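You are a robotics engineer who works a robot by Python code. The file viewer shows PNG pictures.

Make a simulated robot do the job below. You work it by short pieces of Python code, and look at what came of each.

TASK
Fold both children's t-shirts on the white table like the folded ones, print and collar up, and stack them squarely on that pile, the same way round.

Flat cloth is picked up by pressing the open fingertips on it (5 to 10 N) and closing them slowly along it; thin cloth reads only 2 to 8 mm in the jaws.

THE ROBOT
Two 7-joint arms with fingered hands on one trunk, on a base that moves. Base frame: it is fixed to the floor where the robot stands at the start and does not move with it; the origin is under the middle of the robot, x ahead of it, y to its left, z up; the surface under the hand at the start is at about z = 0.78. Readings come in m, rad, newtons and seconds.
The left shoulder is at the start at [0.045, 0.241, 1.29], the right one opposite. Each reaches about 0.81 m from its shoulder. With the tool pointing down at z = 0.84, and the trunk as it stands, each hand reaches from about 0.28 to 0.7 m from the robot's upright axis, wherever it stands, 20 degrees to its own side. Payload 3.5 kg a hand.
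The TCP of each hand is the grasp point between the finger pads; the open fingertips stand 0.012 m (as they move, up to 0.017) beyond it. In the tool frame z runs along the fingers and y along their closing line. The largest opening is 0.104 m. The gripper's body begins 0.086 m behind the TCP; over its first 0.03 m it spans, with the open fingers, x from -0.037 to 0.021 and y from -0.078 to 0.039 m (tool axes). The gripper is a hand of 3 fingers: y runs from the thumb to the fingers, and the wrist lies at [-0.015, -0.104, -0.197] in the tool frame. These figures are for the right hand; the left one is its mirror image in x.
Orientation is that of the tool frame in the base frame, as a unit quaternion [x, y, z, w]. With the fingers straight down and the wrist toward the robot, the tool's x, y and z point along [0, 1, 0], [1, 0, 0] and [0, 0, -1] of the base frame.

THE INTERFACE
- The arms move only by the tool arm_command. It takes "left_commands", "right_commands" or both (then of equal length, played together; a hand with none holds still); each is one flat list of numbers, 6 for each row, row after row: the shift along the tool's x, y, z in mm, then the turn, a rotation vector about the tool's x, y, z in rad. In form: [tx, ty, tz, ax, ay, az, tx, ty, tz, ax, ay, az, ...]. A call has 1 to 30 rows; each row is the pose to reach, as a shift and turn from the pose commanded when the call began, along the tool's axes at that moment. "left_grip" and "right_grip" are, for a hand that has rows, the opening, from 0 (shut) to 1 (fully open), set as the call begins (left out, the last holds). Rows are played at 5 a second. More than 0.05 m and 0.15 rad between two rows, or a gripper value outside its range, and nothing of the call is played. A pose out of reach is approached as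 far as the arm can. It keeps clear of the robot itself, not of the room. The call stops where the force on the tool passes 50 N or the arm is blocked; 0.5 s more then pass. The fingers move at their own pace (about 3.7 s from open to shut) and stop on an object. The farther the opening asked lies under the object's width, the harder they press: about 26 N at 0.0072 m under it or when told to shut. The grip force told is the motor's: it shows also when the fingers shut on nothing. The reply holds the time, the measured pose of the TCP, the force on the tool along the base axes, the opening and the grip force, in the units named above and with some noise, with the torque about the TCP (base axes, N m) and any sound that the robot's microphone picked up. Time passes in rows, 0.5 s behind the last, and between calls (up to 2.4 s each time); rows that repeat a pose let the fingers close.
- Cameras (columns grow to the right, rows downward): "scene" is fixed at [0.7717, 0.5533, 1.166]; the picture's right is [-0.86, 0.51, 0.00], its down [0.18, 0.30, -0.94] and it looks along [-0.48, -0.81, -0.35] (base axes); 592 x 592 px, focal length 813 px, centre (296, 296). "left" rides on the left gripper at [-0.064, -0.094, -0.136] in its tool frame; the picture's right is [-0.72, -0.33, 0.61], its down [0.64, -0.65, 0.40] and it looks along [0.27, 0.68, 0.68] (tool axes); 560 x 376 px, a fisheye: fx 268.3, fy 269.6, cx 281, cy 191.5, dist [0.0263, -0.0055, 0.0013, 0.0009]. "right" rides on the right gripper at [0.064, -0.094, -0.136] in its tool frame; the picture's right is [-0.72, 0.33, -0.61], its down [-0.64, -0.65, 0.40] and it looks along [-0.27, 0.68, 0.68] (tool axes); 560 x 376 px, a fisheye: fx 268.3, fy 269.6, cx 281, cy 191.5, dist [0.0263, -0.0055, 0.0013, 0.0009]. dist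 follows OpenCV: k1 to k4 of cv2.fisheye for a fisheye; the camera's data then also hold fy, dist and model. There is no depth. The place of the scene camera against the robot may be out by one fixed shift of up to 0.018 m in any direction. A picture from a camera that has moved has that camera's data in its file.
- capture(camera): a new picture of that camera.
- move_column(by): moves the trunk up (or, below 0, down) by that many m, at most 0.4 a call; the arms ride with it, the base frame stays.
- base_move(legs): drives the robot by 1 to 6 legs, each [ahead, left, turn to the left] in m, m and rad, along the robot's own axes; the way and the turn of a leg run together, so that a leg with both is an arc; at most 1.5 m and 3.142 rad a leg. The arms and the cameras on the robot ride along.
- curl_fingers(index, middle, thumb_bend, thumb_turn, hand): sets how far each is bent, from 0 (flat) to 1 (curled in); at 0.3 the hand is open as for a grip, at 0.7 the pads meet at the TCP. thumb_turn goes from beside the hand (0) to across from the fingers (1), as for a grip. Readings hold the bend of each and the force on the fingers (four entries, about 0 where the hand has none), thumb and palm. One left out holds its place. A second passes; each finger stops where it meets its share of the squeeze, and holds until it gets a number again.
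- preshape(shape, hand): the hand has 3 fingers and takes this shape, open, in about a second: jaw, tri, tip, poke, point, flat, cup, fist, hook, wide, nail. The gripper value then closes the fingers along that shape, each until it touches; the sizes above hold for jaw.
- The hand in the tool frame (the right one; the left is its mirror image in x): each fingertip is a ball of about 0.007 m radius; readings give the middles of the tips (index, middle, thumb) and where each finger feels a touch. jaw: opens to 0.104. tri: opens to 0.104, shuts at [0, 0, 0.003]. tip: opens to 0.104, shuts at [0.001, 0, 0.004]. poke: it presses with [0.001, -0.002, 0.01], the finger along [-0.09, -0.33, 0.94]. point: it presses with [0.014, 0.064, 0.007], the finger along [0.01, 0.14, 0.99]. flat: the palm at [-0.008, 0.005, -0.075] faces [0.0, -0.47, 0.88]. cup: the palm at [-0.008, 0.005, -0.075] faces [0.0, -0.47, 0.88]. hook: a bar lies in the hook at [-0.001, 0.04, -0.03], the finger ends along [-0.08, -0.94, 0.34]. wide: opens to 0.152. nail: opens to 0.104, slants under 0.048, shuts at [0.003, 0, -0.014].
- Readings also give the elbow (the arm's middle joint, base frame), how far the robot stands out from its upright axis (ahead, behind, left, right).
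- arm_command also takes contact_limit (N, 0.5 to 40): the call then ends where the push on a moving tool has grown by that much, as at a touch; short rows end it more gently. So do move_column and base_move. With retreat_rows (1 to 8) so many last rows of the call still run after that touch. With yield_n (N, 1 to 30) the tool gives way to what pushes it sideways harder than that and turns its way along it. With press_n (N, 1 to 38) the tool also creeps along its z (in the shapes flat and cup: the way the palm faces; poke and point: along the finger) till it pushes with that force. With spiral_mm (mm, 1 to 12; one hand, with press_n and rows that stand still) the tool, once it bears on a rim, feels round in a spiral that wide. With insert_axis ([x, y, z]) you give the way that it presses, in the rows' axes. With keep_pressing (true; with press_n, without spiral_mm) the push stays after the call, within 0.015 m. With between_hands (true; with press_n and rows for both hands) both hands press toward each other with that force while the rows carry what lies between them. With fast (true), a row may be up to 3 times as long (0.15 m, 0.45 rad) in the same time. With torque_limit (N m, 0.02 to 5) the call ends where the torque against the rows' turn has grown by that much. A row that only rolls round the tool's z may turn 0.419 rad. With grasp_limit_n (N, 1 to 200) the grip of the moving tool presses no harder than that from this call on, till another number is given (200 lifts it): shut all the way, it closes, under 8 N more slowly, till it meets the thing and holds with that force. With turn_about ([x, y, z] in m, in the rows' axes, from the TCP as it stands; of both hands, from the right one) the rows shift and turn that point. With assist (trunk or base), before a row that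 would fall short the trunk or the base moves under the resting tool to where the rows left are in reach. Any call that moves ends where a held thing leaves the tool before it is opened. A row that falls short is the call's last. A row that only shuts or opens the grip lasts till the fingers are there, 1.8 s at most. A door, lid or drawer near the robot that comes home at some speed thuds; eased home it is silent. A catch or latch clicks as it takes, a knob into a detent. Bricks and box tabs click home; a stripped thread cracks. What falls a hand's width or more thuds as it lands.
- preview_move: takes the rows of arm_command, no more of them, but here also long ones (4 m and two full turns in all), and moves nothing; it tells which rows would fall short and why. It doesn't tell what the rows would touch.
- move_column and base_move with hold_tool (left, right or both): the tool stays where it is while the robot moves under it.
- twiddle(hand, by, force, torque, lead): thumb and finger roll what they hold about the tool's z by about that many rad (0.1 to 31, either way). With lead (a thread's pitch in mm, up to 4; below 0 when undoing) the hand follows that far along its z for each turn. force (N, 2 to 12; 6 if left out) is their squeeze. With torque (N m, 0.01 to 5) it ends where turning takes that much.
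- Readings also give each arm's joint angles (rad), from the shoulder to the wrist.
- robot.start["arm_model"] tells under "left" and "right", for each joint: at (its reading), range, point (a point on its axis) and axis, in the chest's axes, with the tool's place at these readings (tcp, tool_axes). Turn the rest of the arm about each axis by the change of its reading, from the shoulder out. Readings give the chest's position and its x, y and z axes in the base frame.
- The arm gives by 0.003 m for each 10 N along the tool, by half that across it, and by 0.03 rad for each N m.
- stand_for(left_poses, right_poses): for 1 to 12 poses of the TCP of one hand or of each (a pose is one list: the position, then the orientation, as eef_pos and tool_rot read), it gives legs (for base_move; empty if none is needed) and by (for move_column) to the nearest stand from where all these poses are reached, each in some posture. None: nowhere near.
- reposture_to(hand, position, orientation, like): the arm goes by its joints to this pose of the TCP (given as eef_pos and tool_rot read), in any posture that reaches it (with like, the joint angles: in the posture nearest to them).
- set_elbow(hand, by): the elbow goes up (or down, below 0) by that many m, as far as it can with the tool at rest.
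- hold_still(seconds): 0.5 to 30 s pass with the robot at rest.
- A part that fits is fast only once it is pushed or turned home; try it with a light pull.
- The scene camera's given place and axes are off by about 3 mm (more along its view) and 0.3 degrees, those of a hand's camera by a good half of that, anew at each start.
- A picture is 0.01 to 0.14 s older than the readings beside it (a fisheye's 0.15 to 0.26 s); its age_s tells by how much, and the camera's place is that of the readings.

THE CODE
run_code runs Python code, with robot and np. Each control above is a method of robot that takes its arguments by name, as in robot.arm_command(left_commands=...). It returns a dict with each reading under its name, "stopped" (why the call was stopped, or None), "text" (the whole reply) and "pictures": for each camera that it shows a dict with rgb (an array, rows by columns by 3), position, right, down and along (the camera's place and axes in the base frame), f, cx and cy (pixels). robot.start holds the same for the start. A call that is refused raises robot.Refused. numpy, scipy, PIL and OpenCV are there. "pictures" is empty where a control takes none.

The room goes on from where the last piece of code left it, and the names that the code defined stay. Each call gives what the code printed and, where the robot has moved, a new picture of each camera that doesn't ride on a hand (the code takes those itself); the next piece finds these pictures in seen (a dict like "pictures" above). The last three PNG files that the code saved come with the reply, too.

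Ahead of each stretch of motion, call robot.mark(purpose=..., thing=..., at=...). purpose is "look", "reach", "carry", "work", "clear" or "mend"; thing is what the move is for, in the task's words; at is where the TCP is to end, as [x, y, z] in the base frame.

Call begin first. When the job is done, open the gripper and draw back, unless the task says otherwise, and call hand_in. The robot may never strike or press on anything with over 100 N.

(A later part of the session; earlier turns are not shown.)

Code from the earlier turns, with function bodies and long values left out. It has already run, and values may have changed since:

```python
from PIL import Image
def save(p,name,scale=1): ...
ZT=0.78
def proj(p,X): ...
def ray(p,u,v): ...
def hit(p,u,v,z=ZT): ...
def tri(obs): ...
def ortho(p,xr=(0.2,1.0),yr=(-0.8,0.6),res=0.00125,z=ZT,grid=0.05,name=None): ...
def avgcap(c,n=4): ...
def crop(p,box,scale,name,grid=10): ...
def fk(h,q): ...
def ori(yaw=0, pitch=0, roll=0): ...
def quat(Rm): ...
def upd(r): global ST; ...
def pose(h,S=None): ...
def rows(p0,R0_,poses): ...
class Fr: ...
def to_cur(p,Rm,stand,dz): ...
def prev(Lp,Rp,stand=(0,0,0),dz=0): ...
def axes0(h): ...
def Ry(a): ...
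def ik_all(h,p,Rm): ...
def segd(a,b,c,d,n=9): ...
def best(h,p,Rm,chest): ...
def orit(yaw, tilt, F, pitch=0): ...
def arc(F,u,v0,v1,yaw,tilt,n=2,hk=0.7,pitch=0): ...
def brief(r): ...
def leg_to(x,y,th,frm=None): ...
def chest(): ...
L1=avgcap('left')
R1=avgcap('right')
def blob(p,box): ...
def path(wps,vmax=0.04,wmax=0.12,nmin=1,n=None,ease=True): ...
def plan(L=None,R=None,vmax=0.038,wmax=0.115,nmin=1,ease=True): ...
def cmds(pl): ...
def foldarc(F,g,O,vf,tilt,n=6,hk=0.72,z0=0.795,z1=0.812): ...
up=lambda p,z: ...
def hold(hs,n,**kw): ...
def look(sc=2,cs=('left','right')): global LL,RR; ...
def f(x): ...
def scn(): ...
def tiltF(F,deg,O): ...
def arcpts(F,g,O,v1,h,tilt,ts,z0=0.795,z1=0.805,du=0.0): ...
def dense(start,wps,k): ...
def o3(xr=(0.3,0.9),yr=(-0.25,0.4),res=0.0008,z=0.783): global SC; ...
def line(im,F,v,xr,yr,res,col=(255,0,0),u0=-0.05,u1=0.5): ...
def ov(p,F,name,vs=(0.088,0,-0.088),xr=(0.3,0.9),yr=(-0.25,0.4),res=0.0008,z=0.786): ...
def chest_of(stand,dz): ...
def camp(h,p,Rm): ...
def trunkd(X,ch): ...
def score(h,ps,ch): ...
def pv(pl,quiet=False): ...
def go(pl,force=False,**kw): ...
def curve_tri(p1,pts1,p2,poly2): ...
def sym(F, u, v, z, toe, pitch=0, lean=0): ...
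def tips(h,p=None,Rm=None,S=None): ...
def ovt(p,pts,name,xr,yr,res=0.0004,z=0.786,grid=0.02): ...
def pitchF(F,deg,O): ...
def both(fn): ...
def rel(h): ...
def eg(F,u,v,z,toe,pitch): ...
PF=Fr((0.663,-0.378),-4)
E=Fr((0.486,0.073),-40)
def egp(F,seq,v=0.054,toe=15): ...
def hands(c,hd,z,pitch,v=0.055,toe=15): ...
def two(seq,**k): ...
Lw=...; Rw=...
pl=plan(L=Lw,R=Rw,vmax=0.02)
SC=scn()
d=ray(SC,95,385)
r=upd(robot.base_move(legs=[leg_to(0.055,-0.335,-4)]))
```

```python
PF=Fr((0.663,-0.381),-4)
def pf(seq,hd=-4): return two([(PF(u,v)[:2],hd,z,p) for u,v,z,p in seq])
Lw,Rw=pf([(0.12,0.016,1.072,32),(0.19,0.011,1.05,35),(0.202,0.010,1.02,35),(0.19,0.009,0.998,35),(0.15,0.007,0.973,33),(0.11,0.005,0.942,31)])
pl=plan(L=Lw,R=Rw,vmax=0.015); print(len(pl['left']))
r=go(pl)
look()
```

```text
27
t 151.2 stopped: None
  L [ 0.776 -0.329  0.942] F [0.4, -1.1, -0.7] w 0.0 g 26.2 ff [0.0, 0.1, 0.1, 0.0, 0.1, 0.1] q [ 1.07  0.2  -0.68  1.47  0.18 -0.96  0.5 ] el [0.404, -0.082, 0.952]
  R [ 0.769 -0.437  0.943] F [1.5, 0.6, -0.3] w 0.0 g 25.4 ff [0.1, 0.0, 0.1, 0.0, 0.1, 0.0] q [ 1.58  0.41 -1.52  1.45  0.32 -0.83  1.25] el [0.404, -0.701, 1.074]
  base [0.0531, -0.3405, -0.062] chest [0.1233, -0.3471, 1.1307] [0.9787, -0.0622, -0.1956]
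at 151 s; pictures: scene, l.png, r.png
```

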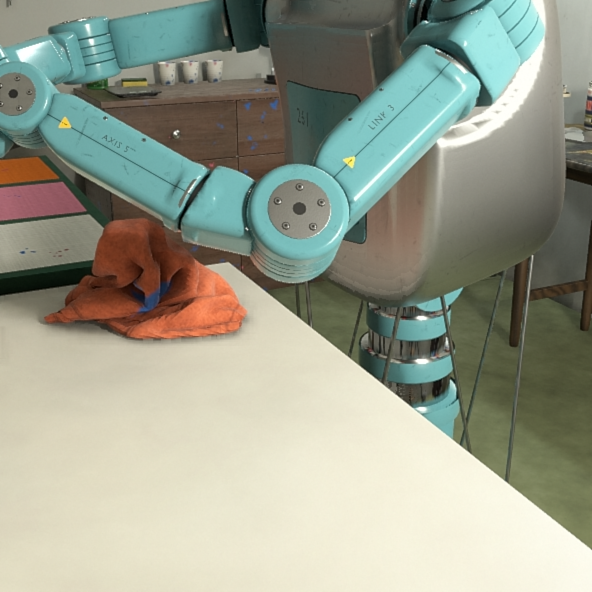

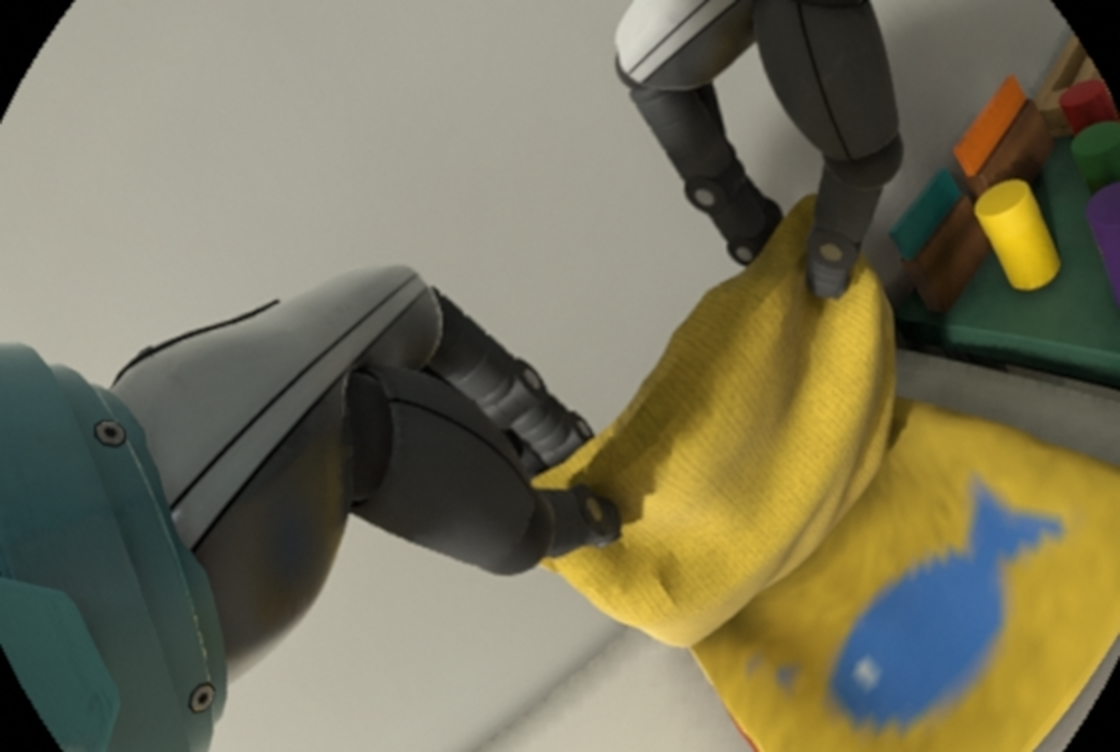

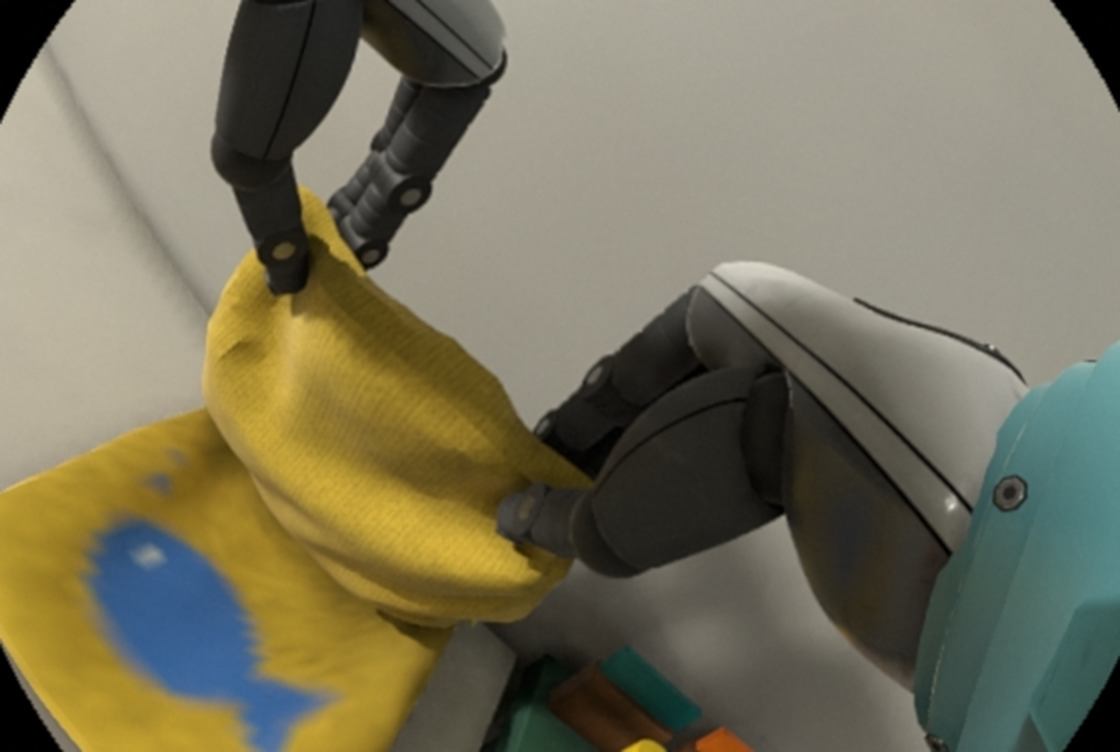

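```python
Lw,Rw=pf([(0.075,0.003,0.908,29),(0.043,0.001,0.87,26),(0.024,0,0.845,24),(0.02,0,0.836,24)])
pl=plan(L=Lw,R=Rw,vmax=0.013); print(len(pl['left']))
r=go(pl)
look()
```

```text
13
t 154.4 stopped: None
  L [ 0.687 -0.327  0.836] F [0.9, -1.7, 0.6] w 0.0 g 25.3 ff [0.0, 0.0, 0.0, 0.0, 0.0, 0.0] q [ 0.79  0.27 -0.74  1.71  0.06 -1.04  0.61] el [0.345, -0.058, 0.893]
  R [ 0.679 -0.437  0.837] F [1.1, 1.3, 0.6] w 0.0 g 26.3 ff [0.1, 0.0, 0.0, 0.0, 0.1, 0.0] q [ 1.39  0.51 -1.59  1.71  0.15 -0.97  1.4 ] el [0.3771, -0.728, 1.025]
  base [0.0531, -0.3406, -0.062] chest [0.1233, -0.3472, 1.1305] [0.9787, -0.0622, -0.1958]
at 155 s; pictures: scene, l.png, r.png
```

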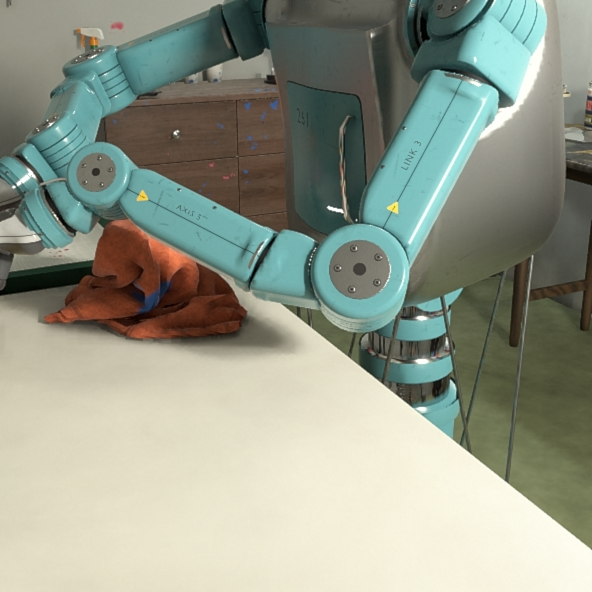

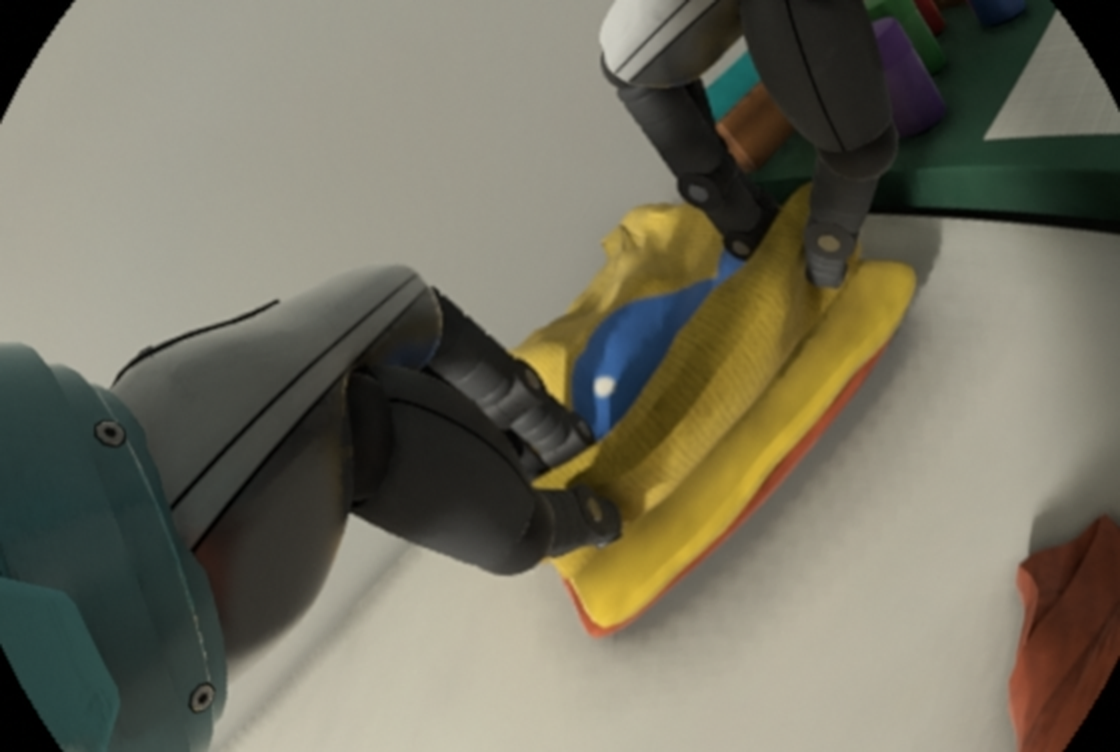

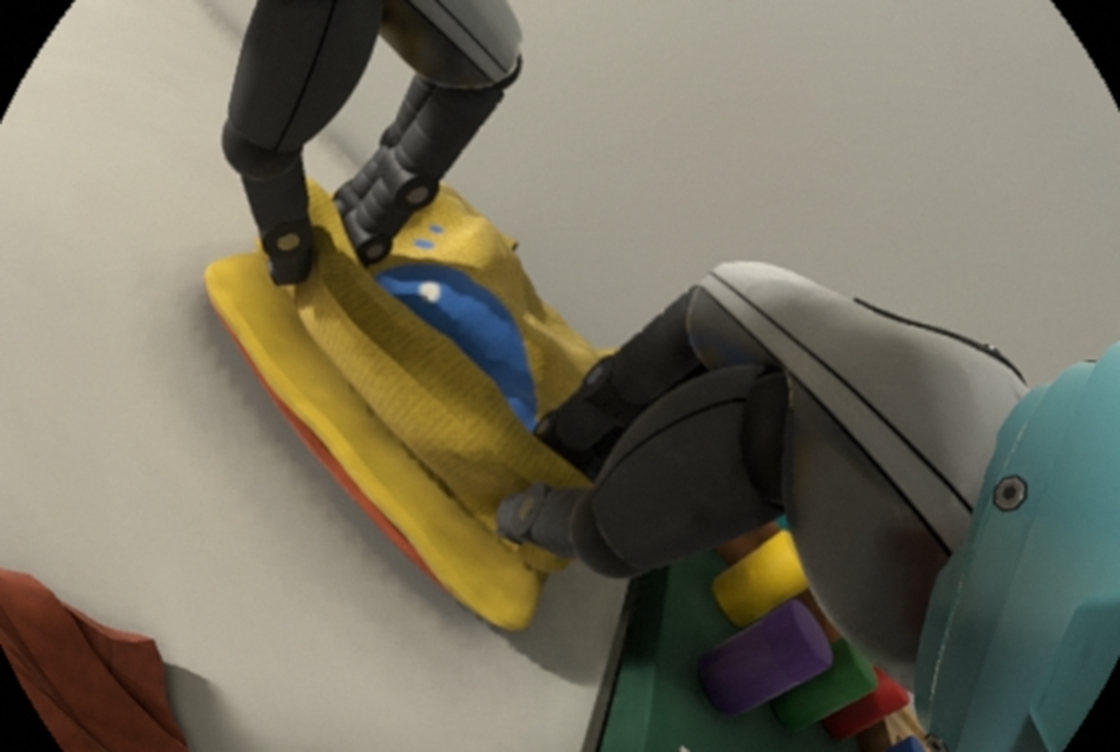

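```python
robot.mark(purpose='clear',thing='folded yellow t-shirt on the pile',at=PF(-0.02,0.09,0.96).tolist())
w=[hands(PF(u,0)[:2],-4,z,p,v=v,toe=t) for u,z,p,v,t in [(0.017,0.838,24,0.056,15),(0.013,0.840,24,0.057,15),(0.009,0.843,24,0.058,15),(0.002,0.849,24,0.059,15),(-0.008,0.86,23,0.06,15),(-0.014,0.878,21,0.064,16),(-0.018,0.90,18,0.07,17),(-0.022,0.925,14,0.078,18),(-0.026,0.95,9,0.087,19),(-0.03,0.968,4,0.095,20),(-0.032,0.975,0,0.10,20)]]
r=go({'left':[x[0] for x in w],'right':[x[1] for x in w]},left_grip=0.3,right_grip=0.3)
look()
Image.fromarray(np.hstack([ovt(p,[],None,(0.6,0.96),(-0.55,-0.22),res=0.0006,z=0.835,grid=0.05) for p in (LL,RR)])).save('a.png')
```

```text
t 157.4 stopped: None
  L [ 0.638 -0.278  0.975] F [0.2, -0.3, -0.1] w 0.0319 g 0.0 ff [0.0, 0.0, 0.0, 0.1, 0.0, 0.0] q [ 1.18  0.29 -0.6   1.79  0.64 -1.78  0.44] el [0.42, -0.055, 0.9869]
  R [ 0.624 -0.479  0.975] F [-0.5, 0.3, -0.3] w 0.0335 g 0.0 ff [0.0, 0.0, 0.0, 0.0, 0.1, 0.0] q [ 1.8   0.62 -1.48  1.78  1.14 -1.25  0.89] el [0.379, -0.757, 1.141]
  base [0.0531, -0.3405, -0.062] chest [0.1227, -0.3472, 1.1318] [0.979, -0.0622, -0.1944]
at 157 s; pictures: scene, l.png, r.png, a.png
```

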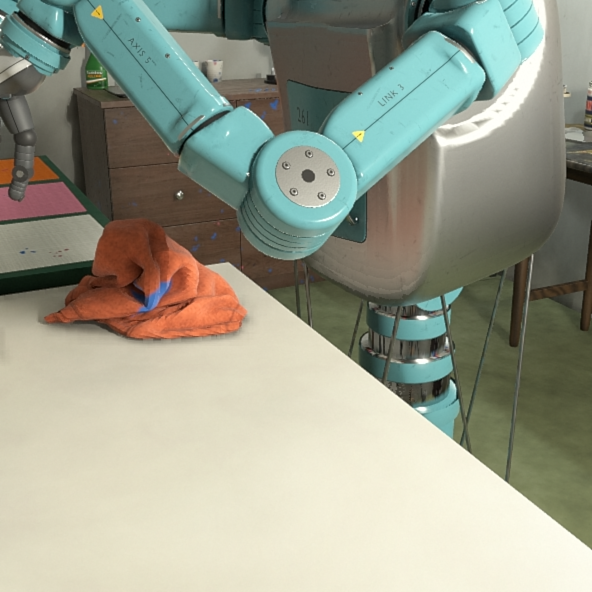

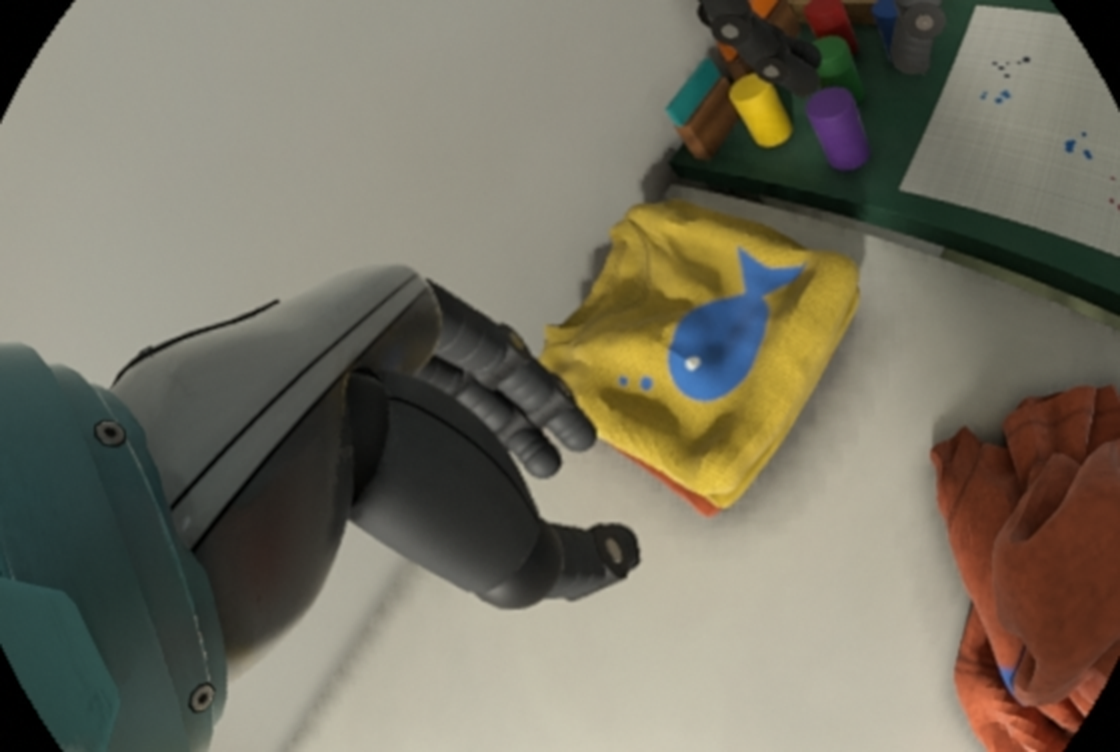

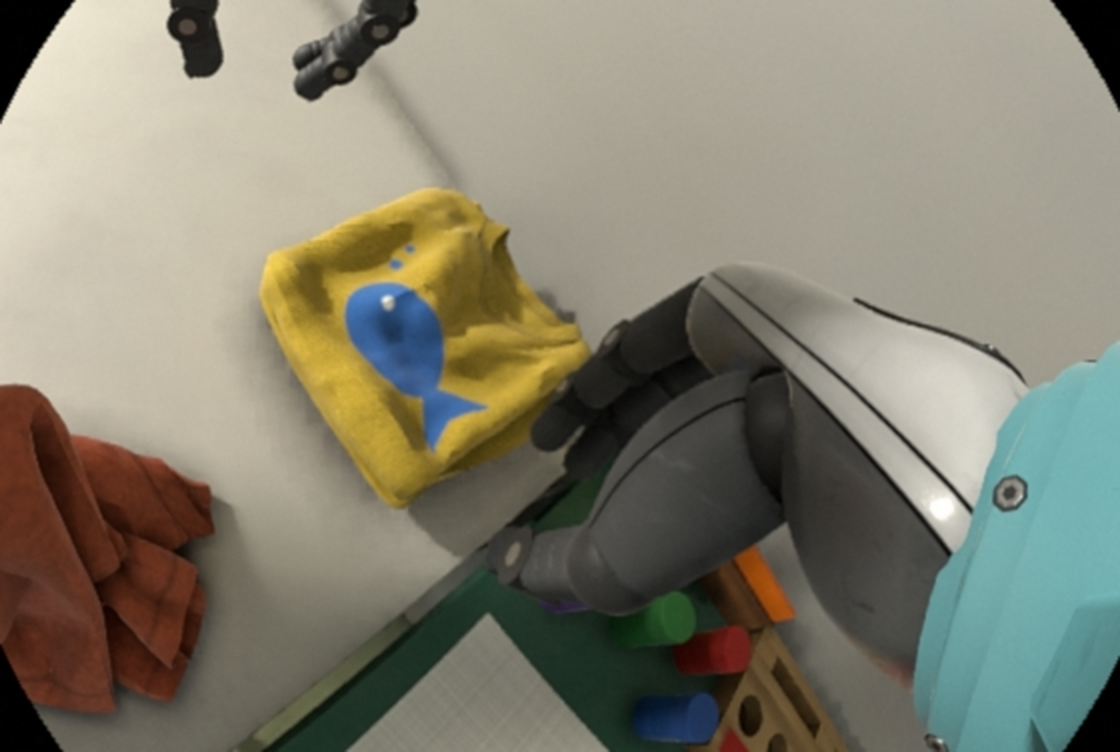

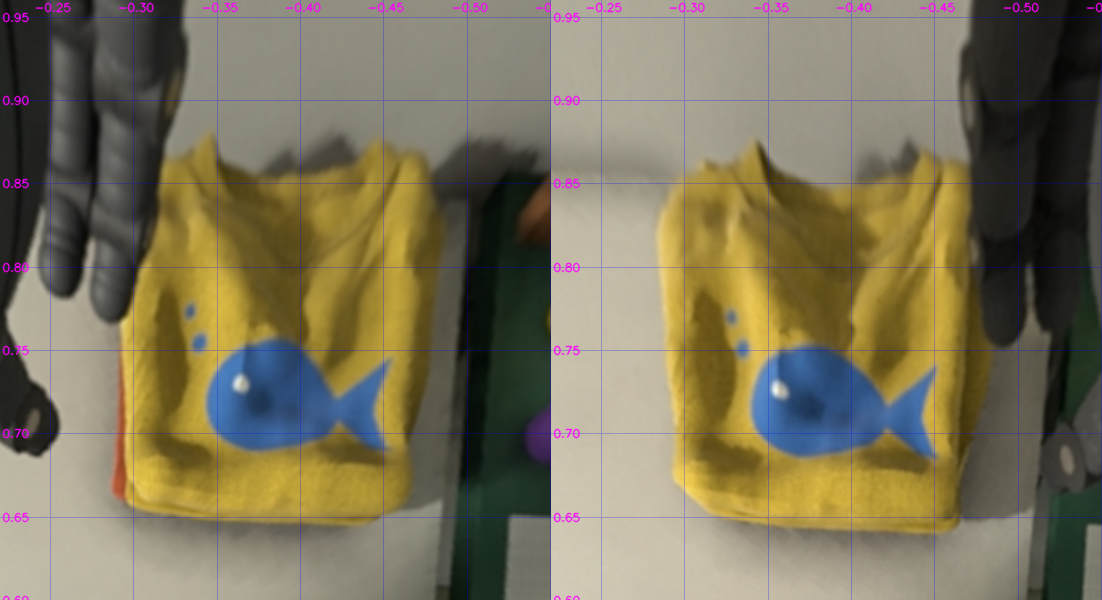

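```python
SC=scn(); crop(SC,(30,205,260,350),5,'a.png',grid=0)
def cr(p,box,s): 
    im=Image.fromarray(p['rgb']).crop(box); return np.array(im.resize((im.width*s,im.height*s),Image.BICUBIC))
def hs(ims):
    H=max(i.shape[0] for i in ims); return np.hstack([np.pad(i,((0,H-i.shape[0]),(0,6),(0,0))) for i in ims])
def gam(a,g=0.7): return (255*(a/255.)**g).astype(np.uint8)
Image.fromarray(gam(hs([cr(LL,(455,185,560,376),4),cr(RR,(0,185,120,370),4)]))).save('b.png')
Image.fromarray(gam(hs([cr(R1,(200,150,320,280),5),cr(L1,(465,0,560,120),5)]))).save('c.png')
```

```text
at 157 s; pictures: a.png, b.png, c.png
```

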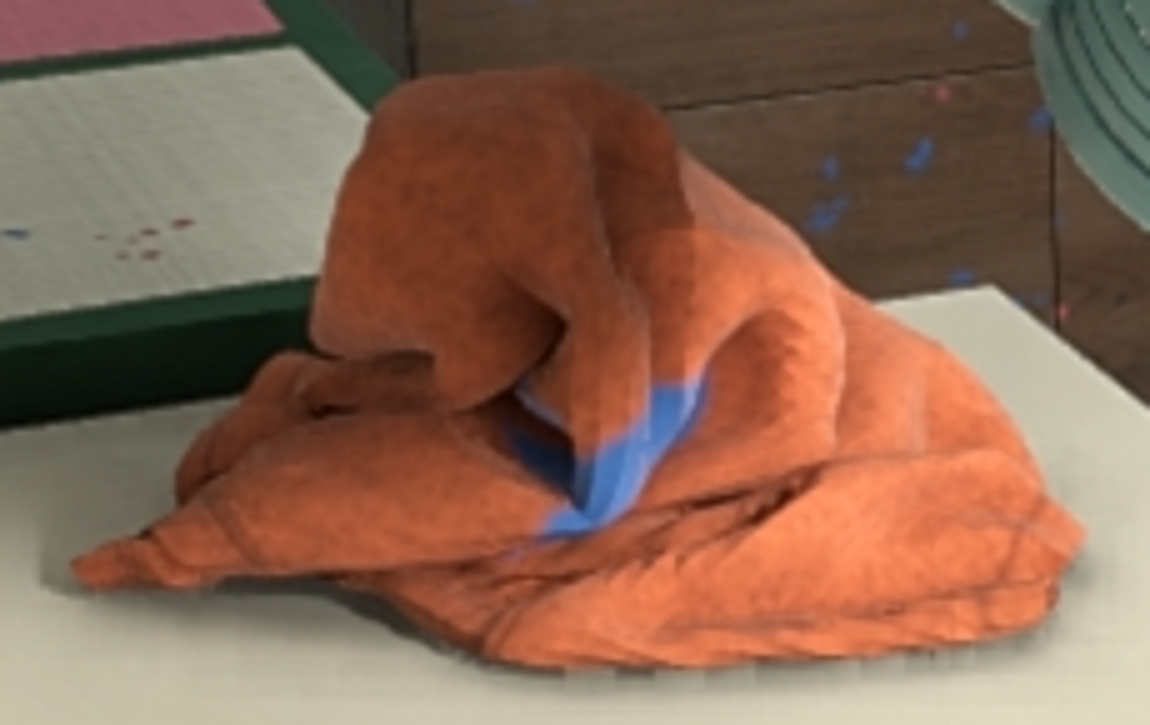

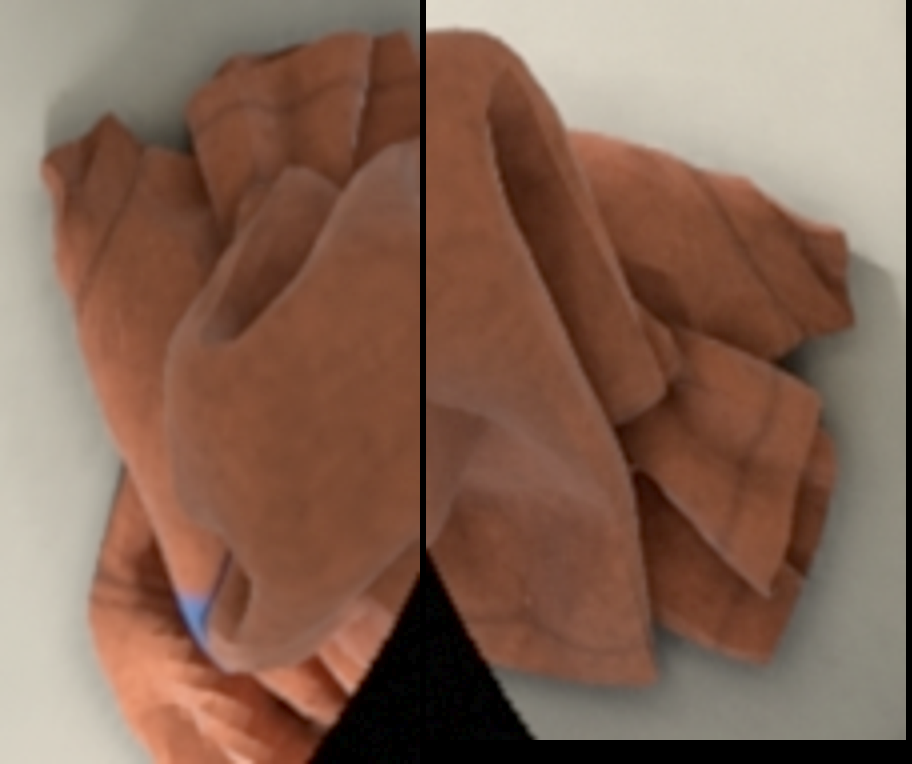

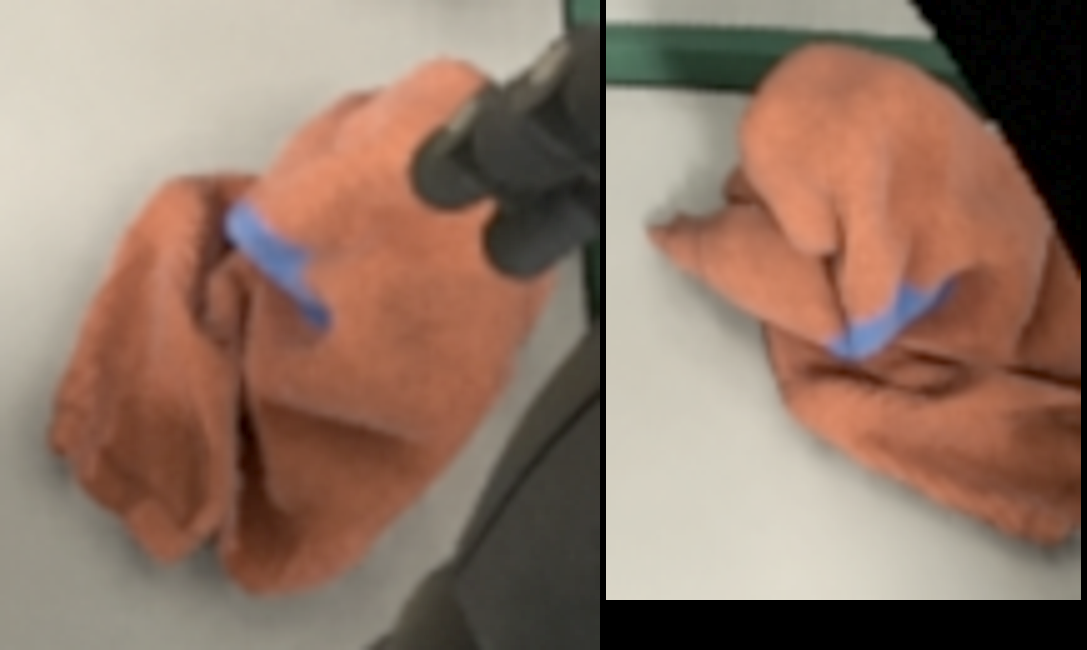

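```python
robot.mark(purpose='reach',thing='orange t-shirt',at=[0.48,-0.40,0.95])
Lp,Rp=LL,RR
r=upd(robot.base_move(legs=[leg_to(-0.09,-0.32,-4)])); brief(r)
look(cs=())
LL=avgcap('left',6); RR=avgcap('right',6)
Image.fromarray(gam(cr(LL,(280,110,540,376),4),0.75)).save('a.png'); Image.fromarray(gam(cr(RR,(20,110,280,376),4),0.75)).save('b.png')
```

```text
t 159.0 stopped: None
  L [ 0.495 -0.261  0.975] F [0.0, -0.6, -0.2] w 0.0319 g 0.0 ff [0.1, 0.0, 0.0, 0.1, 0.1, 0.0] q [ 1.18  0.29 -0.6   1.79  0.63 -1.78  0.44] el [0.279, -0.036, 0.987]
  R [ 0.48  -0.462  0.975] F [0.4, 0.9, 0.0] w 0.0335 g 0.1 ff [0.0, 0.0, 0.0, 0.0, 0.1, 0.1] q [ 1.8   0.62 -1.48  1.78  1.14 -1.25  0.89] el [0.233, -0.737, 1.14]
  base [-0.0911, -0.3228, -0.068] chest [-0.0206, -0.3262, 1.1319] [0.9785, -0.0694, -0.1941]
at 159 s; pictures: scene, a.png, b.png
```

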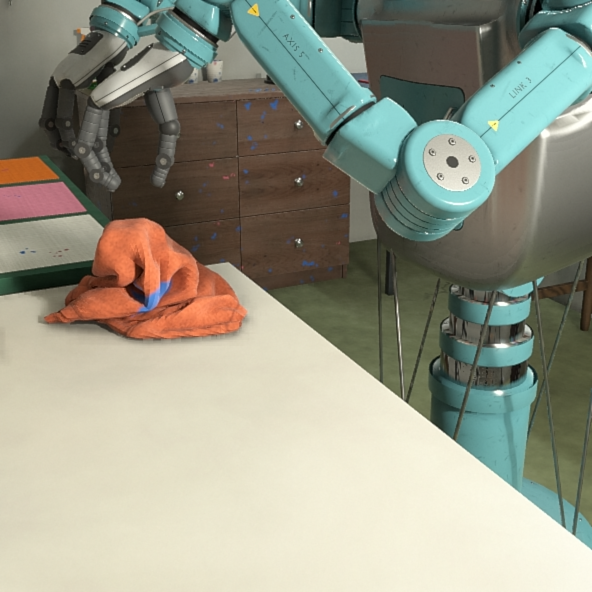

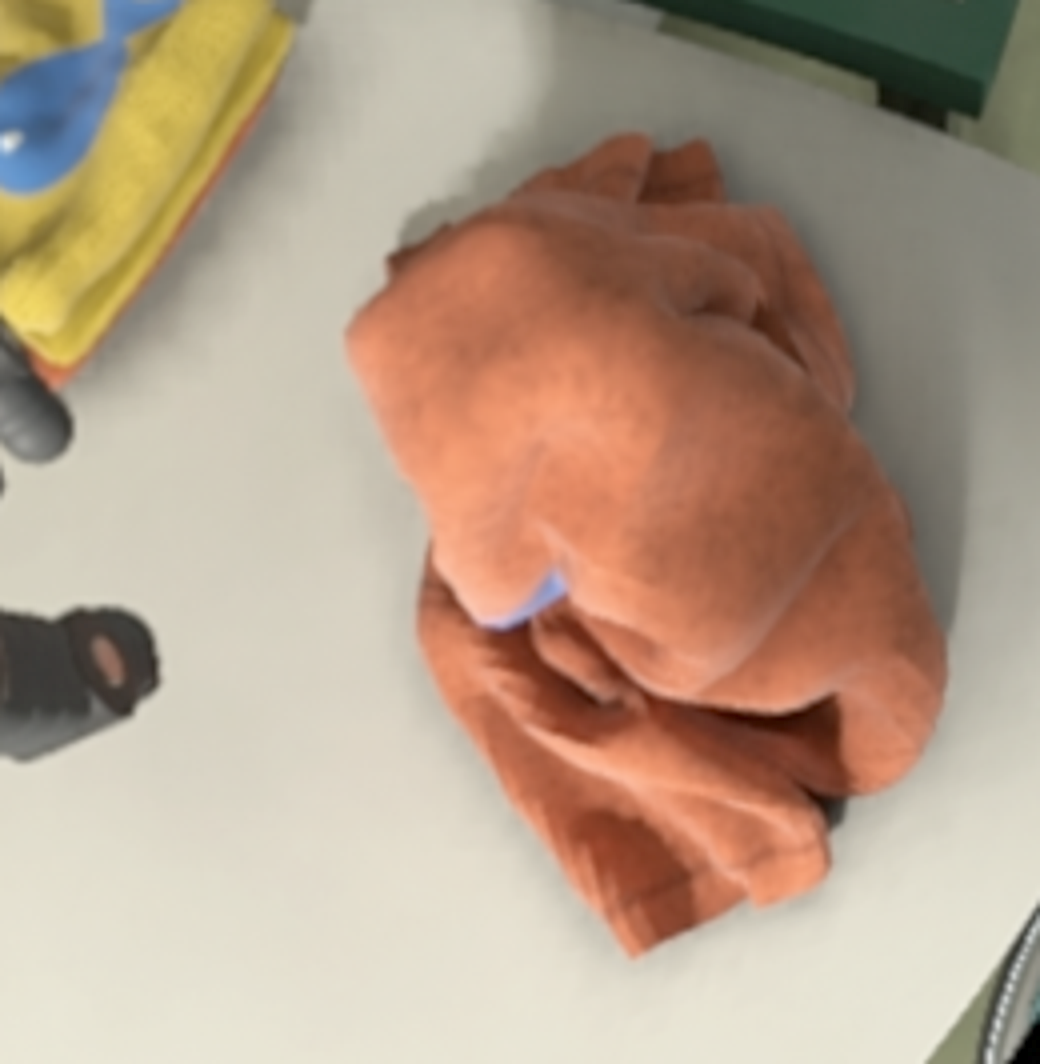

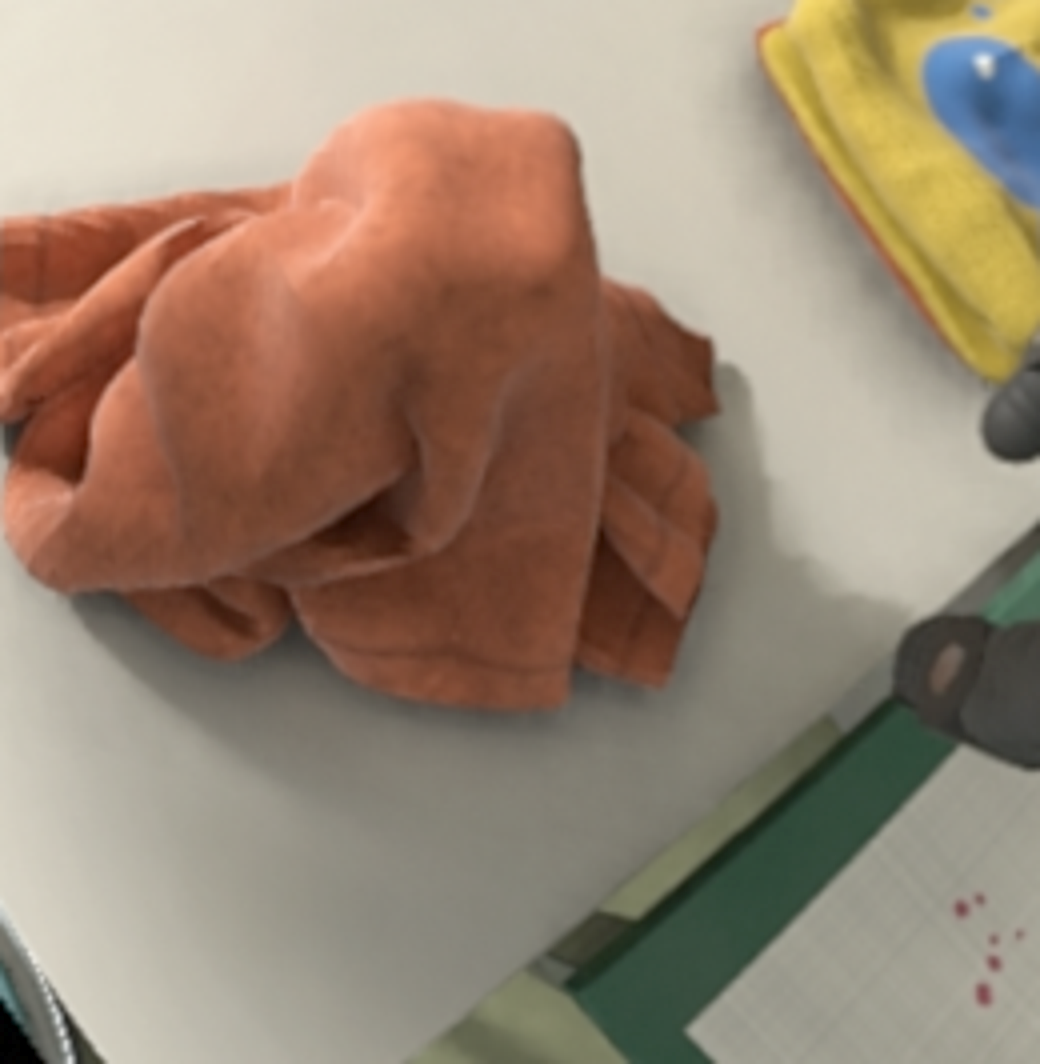

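```python
Lh,Rh=LL,RR
crop(RR,(80,190,215,300),7,'a.png'); crop(LL,(395,130,505,215),8,'b.png')
print('corner',tri([(RR,161.5,286.5),(Rp,57,355.5),(LL,474.5,161.5)]))
print('corner stitch',tri([(RR,162.5,276.5),(Rp,56,346)]))
for uv in [(140,286),(120,284),(103,275)]: print(uv,hit(RR,*uv,0.783))
for X,e in curve_tri(RR,[(164,266),(167,250),(170,232),(171,210)],Rp,[(57,355),(56,340),(52,303),(40,275),(25,245),(17,222)]): print(X,round(e,4))
print('collar',tri([(RR,198,195),(Rp,105,243)]),tri([(RR,199,212),(Rp,106,266)]))
print('pleat',tri([(RR,191,264),(Rp,86,334)]),tri([(RR,186,281),(Rp,85,351)]))
```

```text
corner (array([ 0.456, -0.449,  0.791]), [np.float64(0.0002954232304766594), np.float64(0.0013054139538293467), np.float64(0.0010535886706270396)])
corner stitch (array([ 0.463, -0.441,  0.8  ]), [np.float64(0.0008492101265039034), np.float64(0.0008492101265039911)])
(140, 286) [ 0.438 -0.433  0.783]
(120, 284) [ 0.42  -0.416  0.783]
(103, 275) [ 0.411 -0.396  0.783]
[ 0.471 -0.432  0.804] 0.0002
[ 0.482 -0.42   0.816] 0.0001
[ 0.491 -0.407  0.833] 0.0001
[ 0.497 -0.392  0.856] 0.0002
collar (array([ 0.577, -0.387,  0.791]), [np.float64(0.0006642717168142767), np.float64(0.0006642717168142714)]) (array([ 0.562, -0.408,  0.789]), [np.float64(0.0014828247326349174), np.float64(0.0014828247326350134)])
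pleat (array([ 0.497, -0.451,  0.808]), [np.float64(0.0006520998770857237), np.float64(0.000652099877085772)]) (array([ 0.483, -0.464,  0.795]), [np.float64(0.0007860507569124687), np.float64(0.0007860507569125201)])
at 159 s; pictures: a.png, b.png
```

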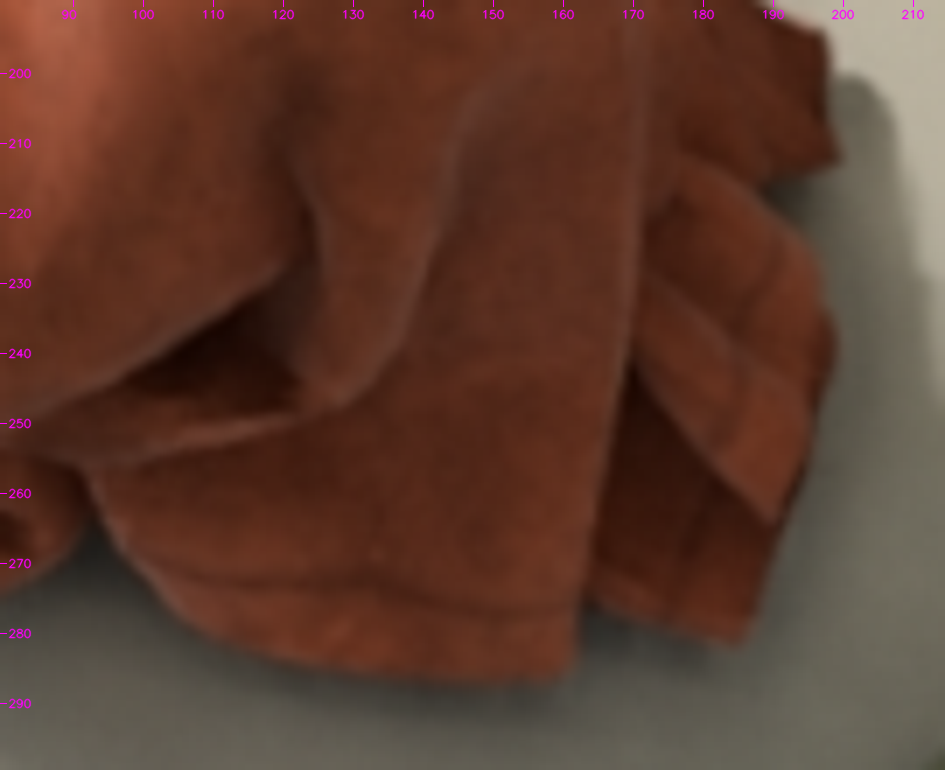

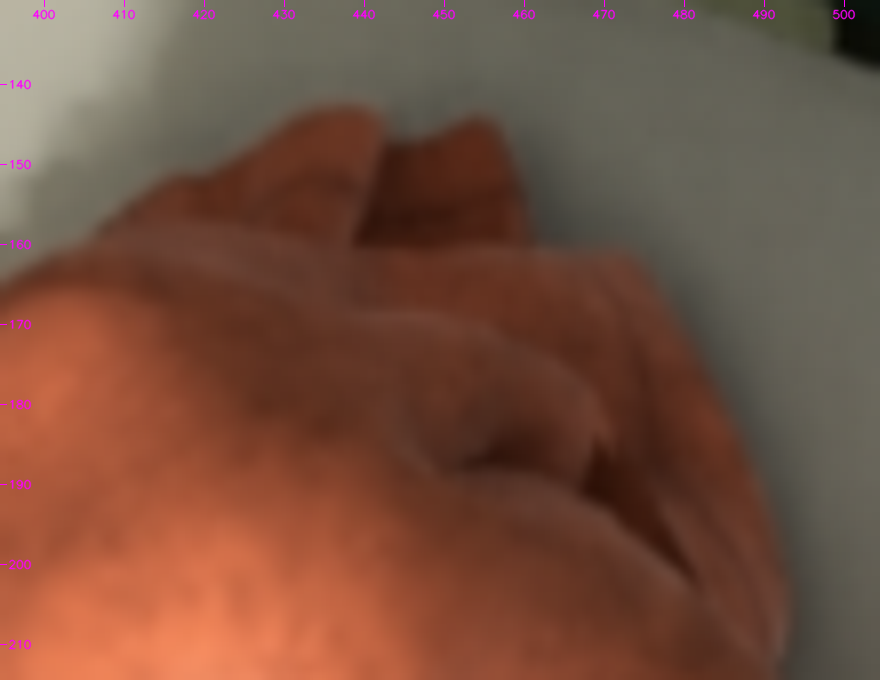

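```python
OR=ori(-41); gR=np.array([0.456,-0.449,ZT])+0.034*np.array([-0.737,0.676,0])+0.011*np.array([0.676,0.737,0]); print(gR)
robot.mark(purpose='reach',thing='orange t-shirt, hem corner',at=up(gR,0.795).tolist())
out=np.array([-0.676,-0.737,0])
pl=plan(L=[(np.array([0.47,-0.08,0.99]),ori(-20,5))],R=[(up(gR+0.03*out,0.92),ori(-15)),(up(gR+0.014*out,0.85),OR),(up(gR+0.004*out,0.818),OR)],vmax=0.028)
print(len(pl['right']))
r=go(pl)
look()
T=tips('right',up(gR,0.794),OR); print(T)
ovt(RR,T,'a.png',(0.36,0.54),(-0.50,-0.34),res=0.0003,z=0.79);
```

```text
[ 0.438 -0.418  0.78 ]
12
t 162.5 stopped: None
  L [ 0.471 -0.081  0.99 ] F [0.2, -0.3, 0.2] w 0.0319 g 0.1 ff [0.0, 0.0, 0.0, 0.0, 0.0, 0.0] q [ 0.93  0.7  -0.2   2.03  0.89 -1.73  0.27] el [0.2069, 0.09, 0.975]
  R [ 0.436 -0.421  0.818] F [0.5, 0.2, 0.2] w 0.0335 g 0.1 ff [0.1, 0.0, 0.0, 0.0, 0.1, 0.0] q [ 1.53  0.23 -1.67  1.66  0.77 -1.77  2.08] el [0.269, -0.629, 1.057]
  base [-0.0916, -0.3227, -0.068] chest [-0.0211, -0.3262, 1.1329] [0.9786, -0.0694, -0.1935]
[[ 0.459 -0.428  0.79 ]
 [ 0.448 -0.441  0.792]
 [ 0.42  -0.401  0.791]]
at 163 s; pictures: scene, l.png, r.png, a.png
```

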